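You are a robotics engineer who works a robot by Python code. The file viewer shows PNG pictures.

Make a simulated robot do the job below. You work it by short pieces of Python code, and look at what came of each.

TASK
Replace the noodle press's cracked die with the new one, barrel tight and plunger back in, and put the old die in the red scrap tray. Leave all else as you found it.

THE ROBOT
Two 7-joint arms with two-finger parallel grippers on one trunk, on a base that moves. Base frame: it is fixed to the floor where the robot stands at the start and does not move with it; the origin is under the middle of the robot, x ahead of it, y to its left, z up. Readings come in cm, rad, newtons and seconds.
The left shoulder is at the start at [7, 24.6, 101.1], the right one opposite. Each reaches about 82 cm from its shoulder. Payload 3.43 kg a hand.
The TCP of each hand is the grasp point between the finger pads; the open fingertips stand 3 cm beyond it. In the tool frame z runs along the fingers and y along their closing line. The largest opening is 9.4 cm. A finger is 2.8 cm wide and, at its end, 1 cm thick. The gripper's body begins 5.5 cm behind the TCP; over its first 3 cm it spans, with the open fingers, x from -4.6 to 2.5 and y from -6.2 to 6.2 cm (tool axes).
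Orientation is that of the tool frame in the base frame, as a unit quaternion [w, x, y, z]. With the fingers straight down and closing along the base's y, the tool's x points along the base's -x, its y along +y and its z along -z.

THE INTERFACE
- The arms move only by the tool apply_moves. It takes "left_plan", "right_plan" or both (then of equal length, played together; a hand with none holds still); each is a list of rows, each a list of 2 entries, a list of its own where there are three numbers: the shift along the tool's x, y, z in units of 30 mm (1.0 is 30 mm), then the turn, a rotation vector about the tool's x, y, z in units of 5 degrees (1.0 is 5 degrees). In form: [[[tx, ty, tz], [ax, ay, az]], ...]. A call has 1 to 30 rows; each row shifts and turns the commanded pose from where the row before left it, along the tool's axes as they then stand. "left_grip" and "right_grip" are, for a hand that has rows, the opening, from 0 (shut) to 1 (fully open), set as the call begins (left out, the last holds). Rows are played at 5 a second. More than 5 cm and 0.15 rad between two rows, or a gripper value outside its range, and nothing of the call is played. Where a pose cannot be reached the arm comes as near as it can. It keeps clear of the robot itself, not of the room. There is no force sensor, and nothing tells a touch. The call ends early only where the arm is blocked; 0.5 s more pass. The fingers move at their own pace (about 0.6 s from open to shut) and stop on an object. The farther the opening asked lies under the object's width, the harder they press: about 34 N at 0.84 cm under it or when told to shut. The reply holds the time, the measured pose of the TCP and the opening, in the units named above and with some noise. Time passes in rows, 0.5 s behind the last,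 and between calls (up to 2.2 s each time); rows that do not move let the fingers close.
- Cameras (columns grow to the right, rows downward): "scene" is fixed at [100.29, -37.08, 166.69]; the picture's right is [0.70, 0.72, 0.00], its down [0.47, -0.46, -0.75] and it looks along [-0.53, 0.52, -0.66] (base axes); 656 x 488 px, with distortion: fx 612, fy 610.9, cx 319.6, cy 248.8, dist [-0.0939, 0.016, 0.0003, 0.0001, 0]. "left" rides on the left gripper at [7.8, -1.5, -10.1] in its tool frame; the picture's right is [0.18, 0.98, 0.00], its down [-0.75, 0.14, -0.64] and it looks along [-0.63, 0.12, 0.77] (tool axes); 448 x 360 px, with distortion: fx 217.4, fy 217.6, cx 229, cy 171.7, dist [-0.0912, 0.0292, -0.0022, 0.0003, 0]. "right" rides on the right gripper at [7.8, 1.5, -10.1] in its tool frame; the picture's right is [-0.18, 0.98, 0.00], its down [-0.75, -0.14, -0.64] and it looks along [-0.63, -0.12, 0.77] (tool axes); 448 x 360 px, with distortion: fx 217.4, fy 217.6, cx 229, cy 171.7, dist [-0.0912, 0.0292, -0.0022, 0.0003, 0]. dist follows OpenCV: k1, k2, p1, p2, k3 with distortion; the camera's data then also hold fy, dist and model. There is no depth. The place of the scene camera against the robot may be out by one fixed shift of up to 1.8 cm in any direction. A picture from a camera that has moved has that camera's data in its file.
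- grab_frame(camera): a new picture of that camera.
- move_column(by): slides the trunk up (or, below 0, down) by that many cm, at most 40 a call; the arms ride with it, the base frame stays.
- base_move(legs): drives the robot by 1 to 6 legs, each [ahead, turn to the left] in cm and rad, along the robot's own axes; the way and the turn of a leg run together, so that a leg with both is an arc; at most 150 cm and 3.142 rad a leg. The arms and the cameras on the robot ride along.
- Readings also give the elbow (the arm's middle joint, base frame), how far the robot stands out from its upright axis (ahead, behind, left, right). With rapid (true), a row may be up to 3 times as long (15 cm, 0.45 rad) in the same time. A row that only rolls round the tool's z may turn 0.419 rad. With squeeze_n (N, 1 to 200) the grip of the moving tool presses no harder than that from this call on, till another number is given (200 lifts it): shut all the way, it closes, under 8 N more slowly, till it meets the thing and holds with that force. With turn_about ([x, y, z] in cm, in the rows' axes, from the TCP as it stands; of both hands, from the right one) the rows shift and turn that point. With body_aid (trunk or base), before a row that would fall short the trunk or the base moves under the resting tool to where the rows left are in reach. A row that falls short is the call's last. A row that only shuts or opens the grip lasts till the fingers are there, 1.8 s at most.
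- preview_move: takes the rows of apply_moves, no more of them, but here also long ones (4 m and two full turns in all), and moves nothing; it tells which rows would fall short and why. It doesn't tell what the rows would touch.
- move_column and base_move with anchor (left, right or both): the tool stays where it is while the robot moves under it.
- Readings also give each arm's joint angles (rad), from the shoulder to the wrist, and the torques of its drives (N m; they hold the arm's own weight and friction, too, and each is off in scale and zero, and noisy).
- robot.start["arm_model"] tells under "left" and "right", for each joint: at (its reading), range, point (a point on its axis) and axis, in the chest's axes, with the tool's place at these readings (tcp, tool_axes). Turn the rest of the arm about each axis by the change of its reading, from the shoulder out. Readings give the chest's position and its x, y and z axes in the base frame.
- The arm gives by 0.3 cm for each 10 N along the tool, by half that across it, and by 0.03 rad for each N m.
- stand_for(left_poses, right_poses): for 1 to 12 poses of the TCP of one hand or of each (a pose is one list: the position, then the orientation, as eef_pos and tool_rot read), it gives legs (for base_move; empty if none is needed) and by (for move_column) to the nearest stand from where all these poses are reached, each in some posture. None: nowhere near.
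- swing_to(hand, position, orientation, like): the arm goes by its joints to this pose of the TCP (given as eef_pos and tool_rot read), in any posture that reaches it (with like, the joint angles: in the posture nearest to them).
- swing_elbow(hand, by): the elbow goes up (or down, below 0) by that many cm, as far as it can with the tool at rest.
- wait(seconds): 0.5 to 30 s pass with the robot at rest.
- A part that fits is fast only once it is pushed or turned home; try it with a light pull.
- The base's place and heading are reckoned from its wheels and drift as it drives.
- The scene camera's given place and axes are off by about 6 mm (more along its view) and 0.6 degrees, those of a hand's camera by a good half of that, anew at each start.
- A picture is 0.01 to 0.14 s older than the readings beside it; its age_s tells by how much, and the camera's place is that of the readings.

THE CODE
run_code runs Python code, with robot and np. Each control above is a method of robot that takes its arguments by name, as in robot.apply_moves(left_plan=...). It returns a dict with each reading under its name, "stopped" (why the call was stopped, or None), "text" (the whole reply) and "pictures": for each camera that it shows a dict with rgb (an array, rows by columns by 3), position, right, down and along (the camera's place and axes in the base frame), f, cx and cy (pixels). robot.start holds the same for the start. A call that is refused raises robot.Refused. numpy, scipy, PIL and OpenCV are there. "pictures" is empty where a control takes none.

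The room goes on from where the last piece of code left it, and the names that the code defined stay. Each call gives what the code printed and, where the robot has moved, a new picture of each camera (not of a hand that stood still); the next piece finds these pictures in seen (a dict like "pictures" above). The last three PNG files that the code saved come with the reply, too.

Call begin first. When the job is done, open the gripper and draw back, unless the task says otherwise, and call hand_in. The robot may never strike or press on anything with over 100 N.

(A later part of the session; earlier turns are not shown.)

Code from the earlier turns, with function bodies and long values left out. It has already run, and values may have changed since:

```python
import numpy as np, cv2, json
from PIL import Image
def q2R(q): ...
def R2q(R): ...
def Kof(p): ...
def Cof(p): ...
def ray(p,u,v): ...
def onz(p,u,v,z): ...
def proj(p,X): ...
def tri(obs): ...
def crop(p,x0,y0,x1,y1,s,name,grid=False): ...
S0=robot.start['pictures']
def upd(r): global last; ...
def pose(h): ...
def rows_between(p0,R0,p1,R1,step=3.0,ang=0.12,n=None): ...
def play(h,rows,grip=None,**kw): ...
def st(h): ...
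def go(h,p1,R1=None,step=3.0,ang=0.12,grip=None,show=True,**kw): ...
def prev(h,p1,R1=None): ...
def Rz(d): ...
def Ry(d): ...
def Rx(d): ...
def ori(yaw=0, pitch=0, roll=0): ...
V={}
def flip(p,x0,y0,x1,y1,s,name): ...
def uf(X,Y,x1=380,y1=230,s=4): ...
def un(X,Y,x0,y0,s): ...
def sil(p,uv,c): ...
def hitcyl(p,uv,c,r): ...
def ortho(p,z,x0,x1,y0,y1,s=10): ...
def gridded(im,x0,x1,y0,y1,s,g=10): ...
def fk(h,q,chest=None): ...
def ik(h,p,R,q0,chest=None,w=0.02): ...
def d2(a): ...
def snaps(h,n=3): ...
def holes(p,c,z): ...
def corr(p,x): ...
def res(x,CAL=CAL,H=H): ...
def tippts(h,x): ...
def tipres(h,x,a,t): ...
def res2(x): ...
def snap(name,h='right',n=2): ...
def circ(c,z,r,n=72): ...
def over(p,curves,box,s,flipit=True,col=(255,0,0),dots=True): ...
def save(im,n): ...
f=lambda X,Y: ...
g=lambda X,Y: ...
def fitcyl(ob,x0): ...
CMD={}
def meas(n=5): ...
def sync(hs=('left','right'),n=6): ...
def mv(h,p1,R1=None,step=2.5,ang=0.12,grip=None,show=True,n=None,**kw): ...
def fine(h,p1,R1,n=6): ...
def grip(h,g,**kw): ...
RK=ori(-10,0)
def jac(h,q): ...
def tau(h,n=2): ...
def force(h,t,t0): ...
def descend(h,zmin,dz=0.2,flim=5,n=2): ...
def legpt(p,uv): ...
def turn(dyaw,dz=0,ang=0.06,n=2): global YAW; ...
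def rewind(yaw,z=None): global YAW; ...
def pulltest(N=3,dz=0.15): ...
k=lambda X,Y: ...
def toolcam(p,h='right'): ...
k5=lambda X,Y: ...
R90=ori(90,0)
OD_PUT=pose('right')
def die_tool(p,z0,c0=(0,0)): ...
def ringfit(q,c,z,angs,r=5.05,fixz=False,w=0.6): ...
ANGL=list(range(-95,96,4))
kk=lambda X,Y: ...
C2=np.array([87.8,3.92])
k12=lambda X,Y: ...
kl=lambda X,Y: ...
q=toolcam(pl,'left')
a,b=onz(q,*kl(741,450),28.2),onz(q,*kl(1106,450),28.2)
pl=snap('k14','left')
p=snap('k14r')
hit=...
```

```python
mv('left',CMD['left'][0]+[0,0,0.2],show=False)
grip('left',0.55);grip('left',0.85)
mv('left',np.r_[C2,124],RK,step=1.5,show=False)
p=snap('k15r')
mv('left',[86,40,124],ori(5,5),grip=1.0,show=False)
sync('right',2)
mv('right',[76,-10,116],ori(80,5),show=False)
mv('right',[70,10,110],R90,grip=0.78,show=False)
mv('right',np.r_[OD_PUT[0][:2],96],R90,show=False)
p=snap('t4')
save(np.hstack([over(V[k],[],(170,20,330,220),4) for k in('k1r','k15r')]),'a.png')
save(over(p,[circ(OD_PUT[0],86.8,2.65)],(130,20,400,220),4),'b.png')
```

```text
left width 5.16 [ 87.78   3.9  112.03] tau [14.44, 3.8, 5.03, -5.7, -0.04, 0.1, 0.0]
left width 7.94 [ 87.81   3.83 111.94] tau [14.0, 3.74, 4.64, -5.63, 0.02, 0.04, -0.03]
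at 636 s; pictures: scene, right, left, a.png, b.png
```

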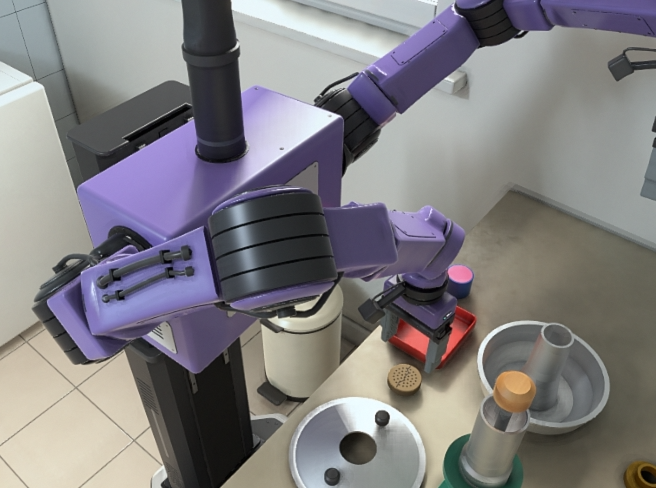

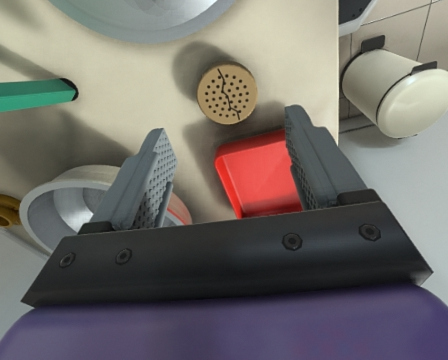

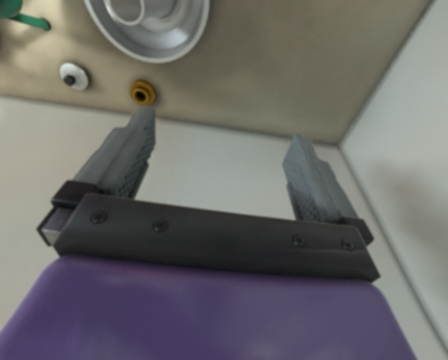

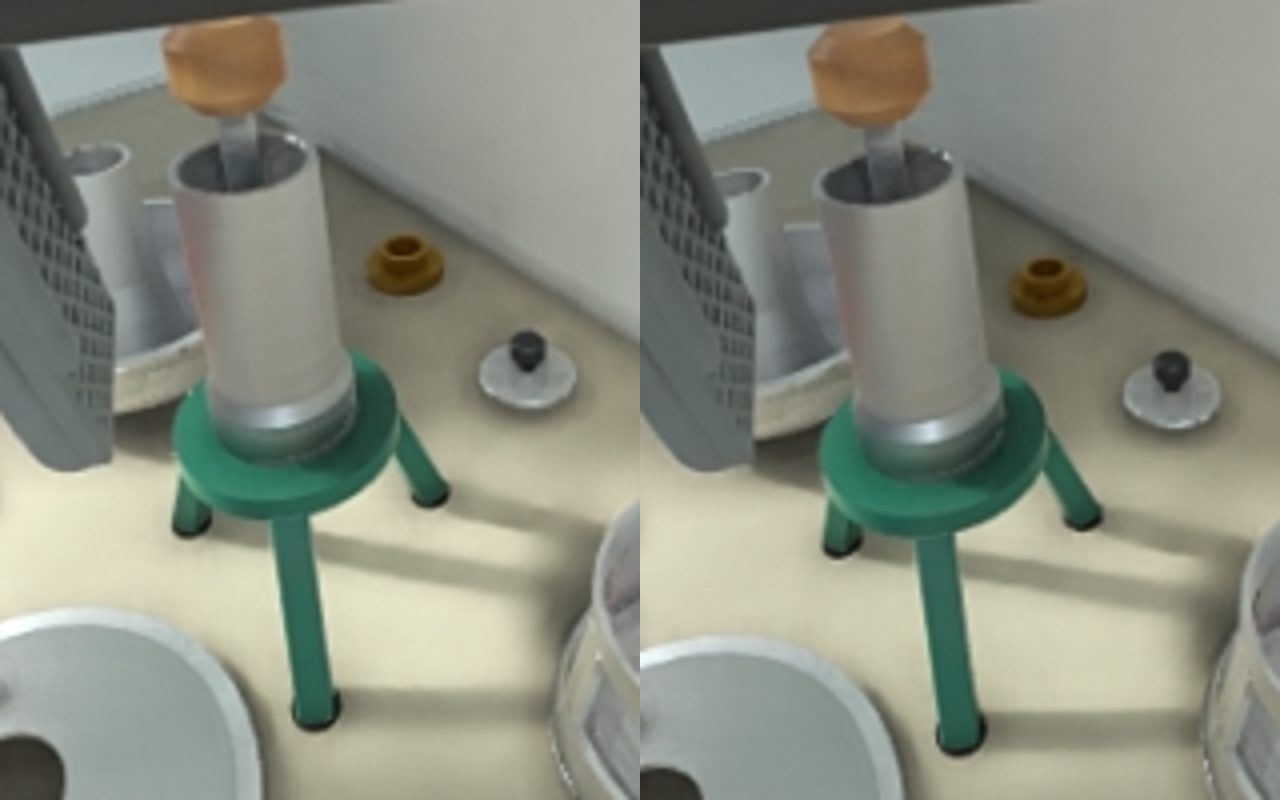

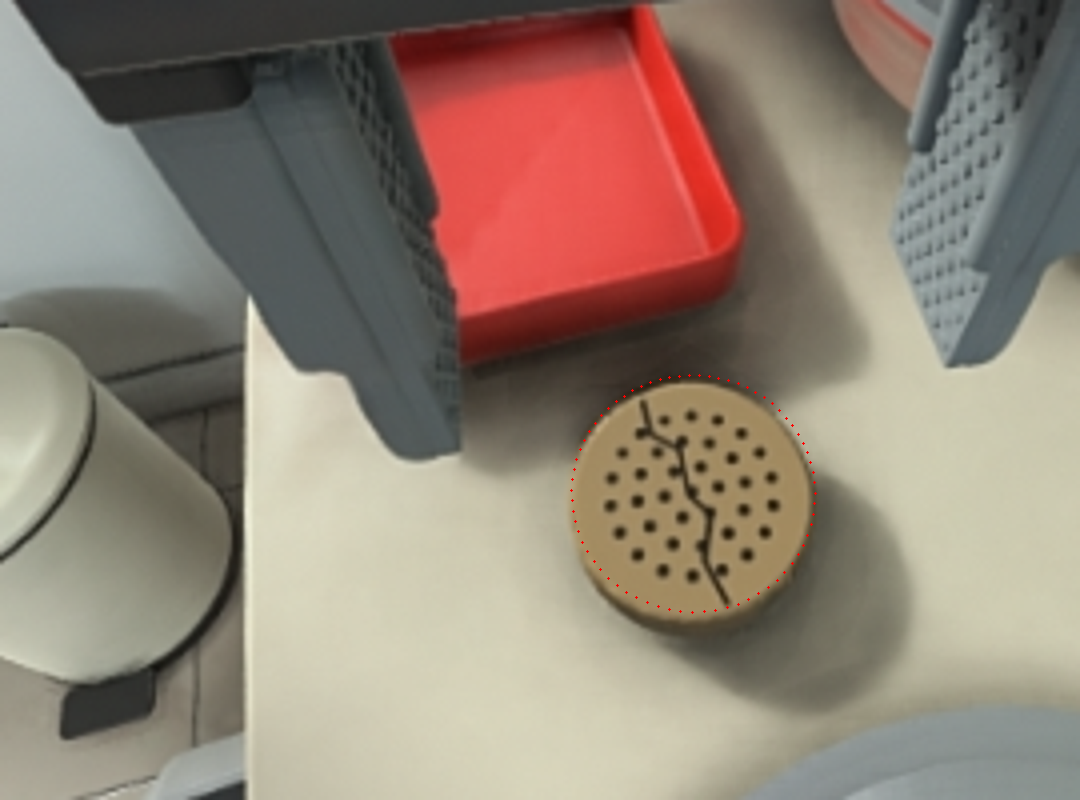

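```python
OQ=OD_PUT[0][:2]+[-0.05,-0.1]
fine('right',np.r_[OQ,91.5],R90,2)
mv('right',np.r_[OQ,88.5],R90,step=1)
grip('right',0.0,squeeze_n=20)
mv('right',np.r_[OQ,97],R90,step=1.5,show=False)
R135=ori(135,0)
prev('right',[65.3,24.3,97],R135)
mv('right',[65.3,24.3,97],R135)
p=snap('t5')
Image.fromarray(np.hstack([gridded(ortho(V[k],87.8,55,80,10,38,20),55,80,10,38,20,5) for k in('n1','t4','t5')])).save('a.png')
```

```text
fine right [-0.09 -0.01  0.  ] [-0.   -0.16 -0.16]
right at [68.4  13.43 88.42] err [ 0.06  0.12 -0.08] [-0.  -0.2 -0.2] w 7.4 q [2.149, -0.223, 0.965, 1.848, -0.808, -0.93, 0.499] tau [10.85, 4.72, 5.35, -2.67, 0.02, 0.09, -0.02]
right width 5.27 [68.37 13.45 88.47] tau [10.48, 4.76, 5.27, -2.42, 0.12, 0.13, -0.05]
every row is in reach
right at [65.3  24.53 96.95] err [ 0.    0.23 -0.05] [-0.1 -0.1  0.2] w 5.27 q [1.868, -0.344, 1.384, 1.454, -0.78, -1.587, -0.007] tau [11.92, 4.18, 8.92, -2.56, 0.14, -0.05, -0.03]
at 645 s; pictures: scene, right, a.png
```

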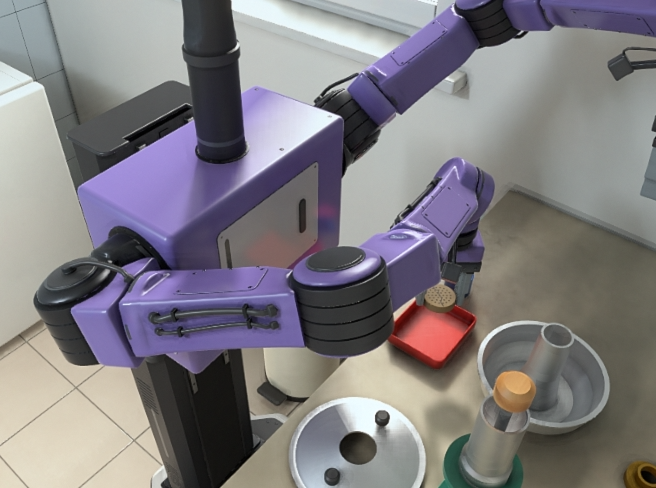

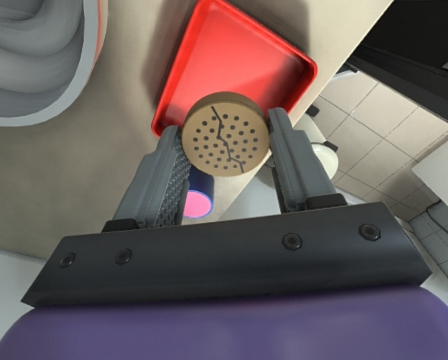

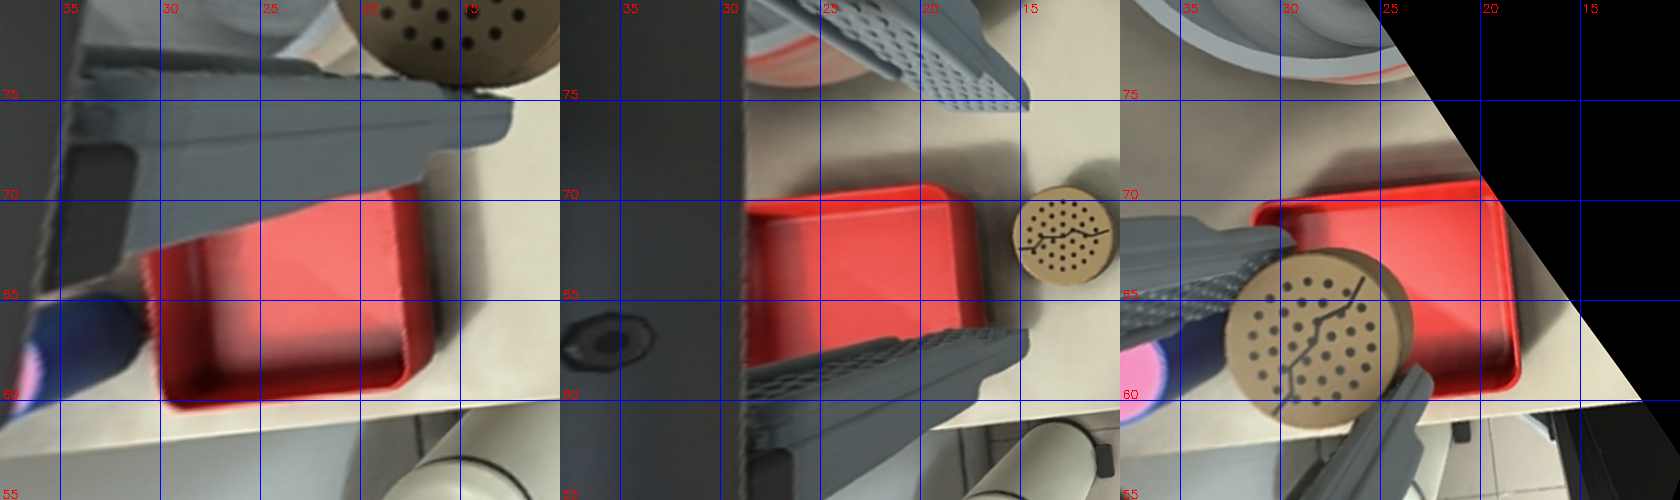

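```python
RT=ori(148,0);TP=np.array([65.2,24.45])
mv('right',np.r_[TP,93],RT,show=False)
mv('right',np.r_[TP,90.0],RT,step=1)
hit=descend('right',88.0,0.2,3.5);print(hit)
```

```text
right at [65.13 24.6  89.95] err [-0.07  0.15 -0.05] [-0.1  0.   0.3] w 5.27 q [1.702, -0.377, 1.283, 1.428, -0.956, -1.499, -0.244] tau [11.23, 1.47, 8.85, -1.27, 0.02, 0.07, -0.1]
z cmd 89.80 meas [65.2  24.59 89.71] F [ 0.1 -1.   0.5] M [0.16 0.05 0.01]
z cmd 89.60 meas [65.31 24.51 89.42] F [ 0.5 -0.6 -0.2] M [0.11 0.13 0.03]
z cmd 89.40 meas [65.33 24.46 89.3 ] F [ 0.8 -1.7  0.6] M [0.3  0.17 0.  ]
z cmd 89.20 meas [65.26 24.7  89.08] F [ 0.7 -1.3  0.6] M [0.22 0.17 0.04]
z cmd 89.00 meas [65.32 24.72 89.05] F [ 0.8 -2.4  0.9] M [0.4  0.19 0.01]
z cmd 88.80 meas [65.41 24.61 88.78] F [-0.   1.   2.7] M [-0.16  0.13 -0.01]
z cmd 88.60 meas [65.41 24.61 88.77] F [ 0.4 -3.5  8.3] M [0.69 0.1  0.  ]
True
at 655 s; pictures: scene, right
```

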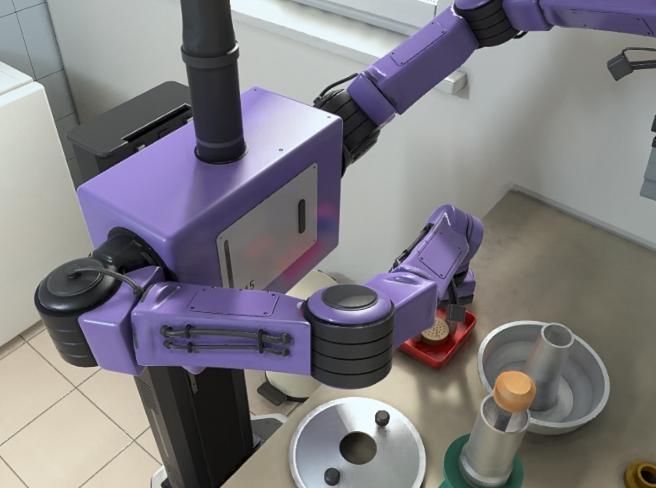

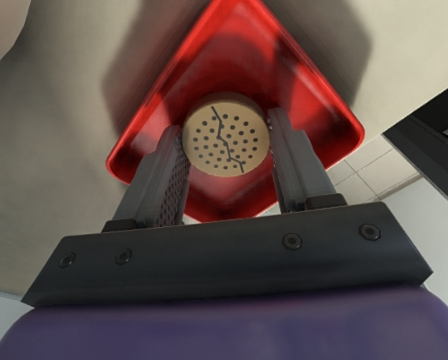

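```python
mv('right',CMD['right'][0]+[0,0,0.2],show=False)
grip('right',0.68)
mv('right',np.r_[TP,98],RT,step=1.5,show=False)
mv('right',[69,13,108],R90,grip=1.0,show=False)
p=snap('f1')
mv('right',[74,-8,118],ori(60,8),show=False)
mv('right',[76,-18,124],ori(25,12))
upd(robot.wait(seconds=3))
sc=robot.grab_frame(camera='scene')['pictures']['scene']
mv('left',[80,34,128],ori(0,0),show=False)
pl=snap('f2','left');p=snap('f3')
save(np.hstack([over(S0['scene'],[],(250,240,656,488),2,False),over(sc,[],(250,240,656,488),2,False)]),'a.png')
save(np.hstack([over(V['f1'],[],(60,0,400,230),2),over(V['f3'],[],(100,0,440,230),2)]),'b.png')
```

```text
right width 6.41 [65.25 24.59 88.62] tau [10.9, 0.98, 8.28, -1.27, 0.18, -0.08, -0.1]
right at [ 76.37 -17.76 123.97] err [ 0.37  0.24 -0.03] [-0.  -0.1 -0. ] w 9.39 q [2.695, 1.145, 1.264, 2.142, -0.145, -2.22, 1.531] tau [7.25, -6.61, 5.36, -4.77, 0.04, -0.05, -0.04]
at 669 s; pictures: scene, right, left, a.png, b.png
```

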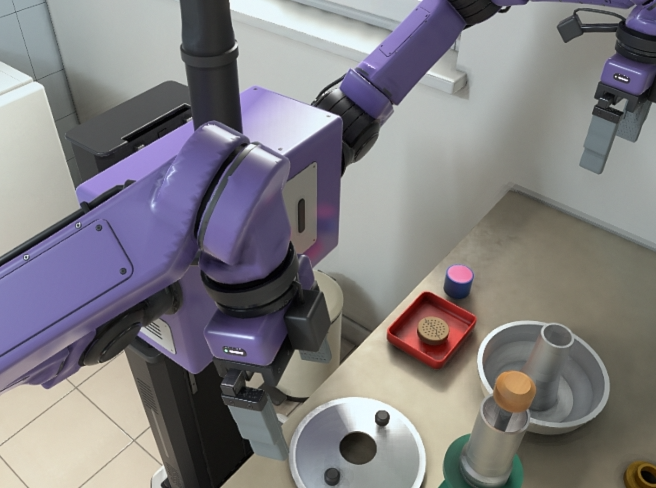

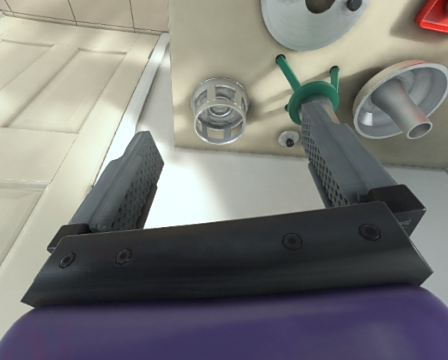

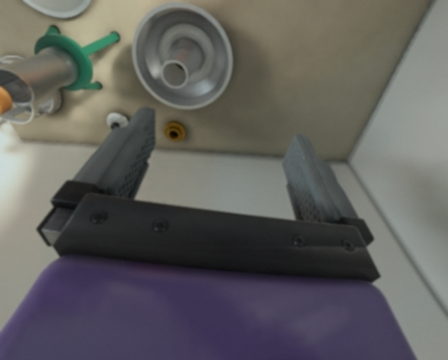

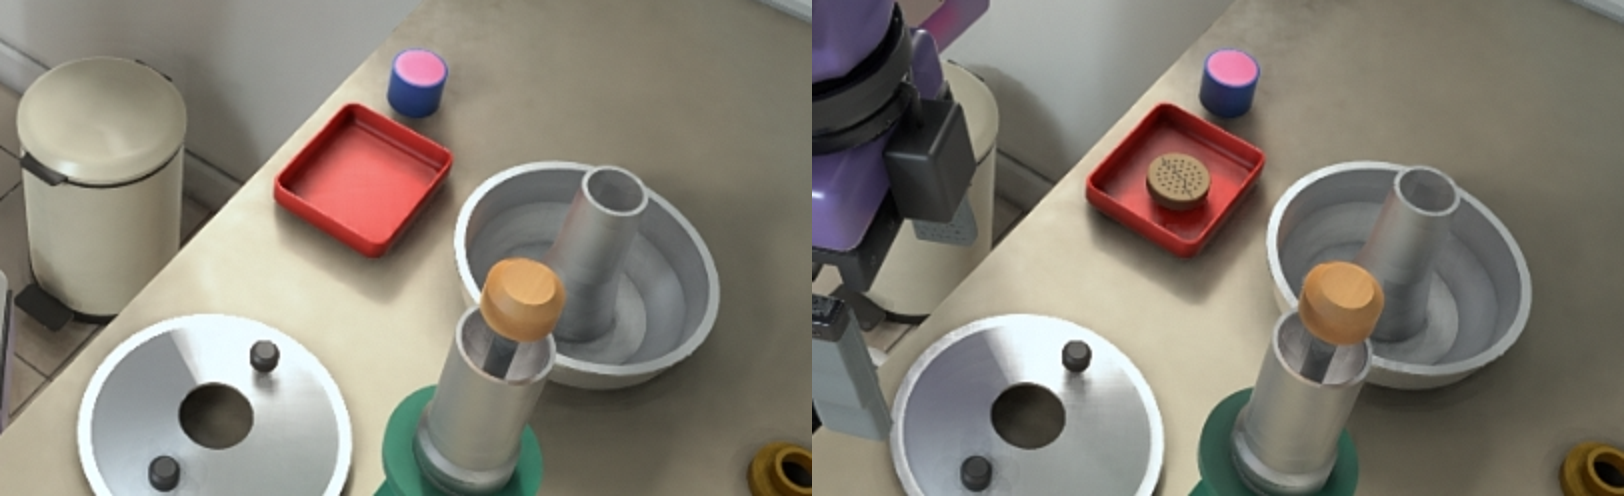

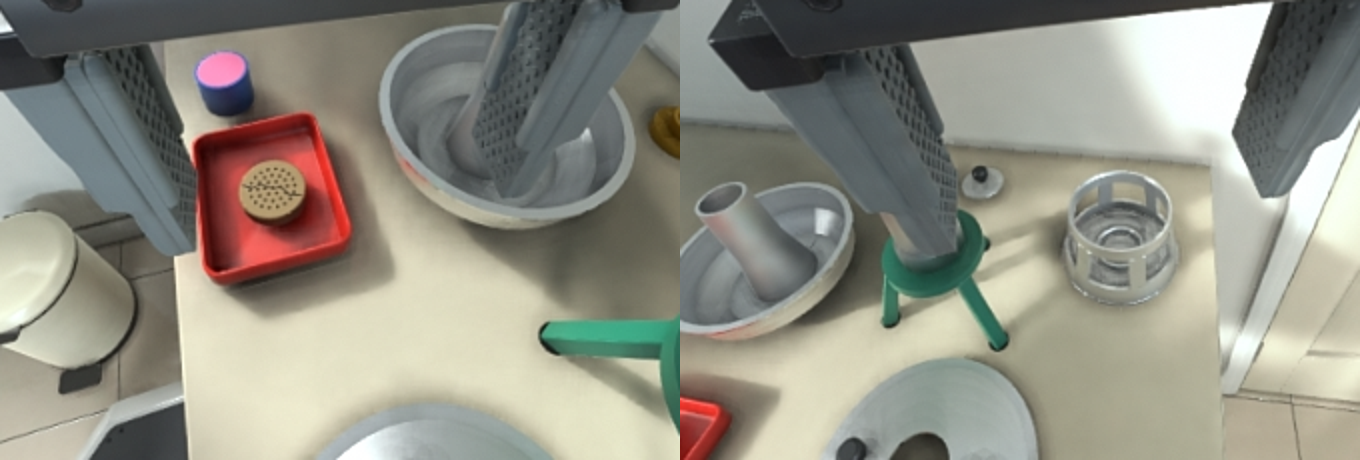

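Request:
hand_in()

```text
Handed in.
```

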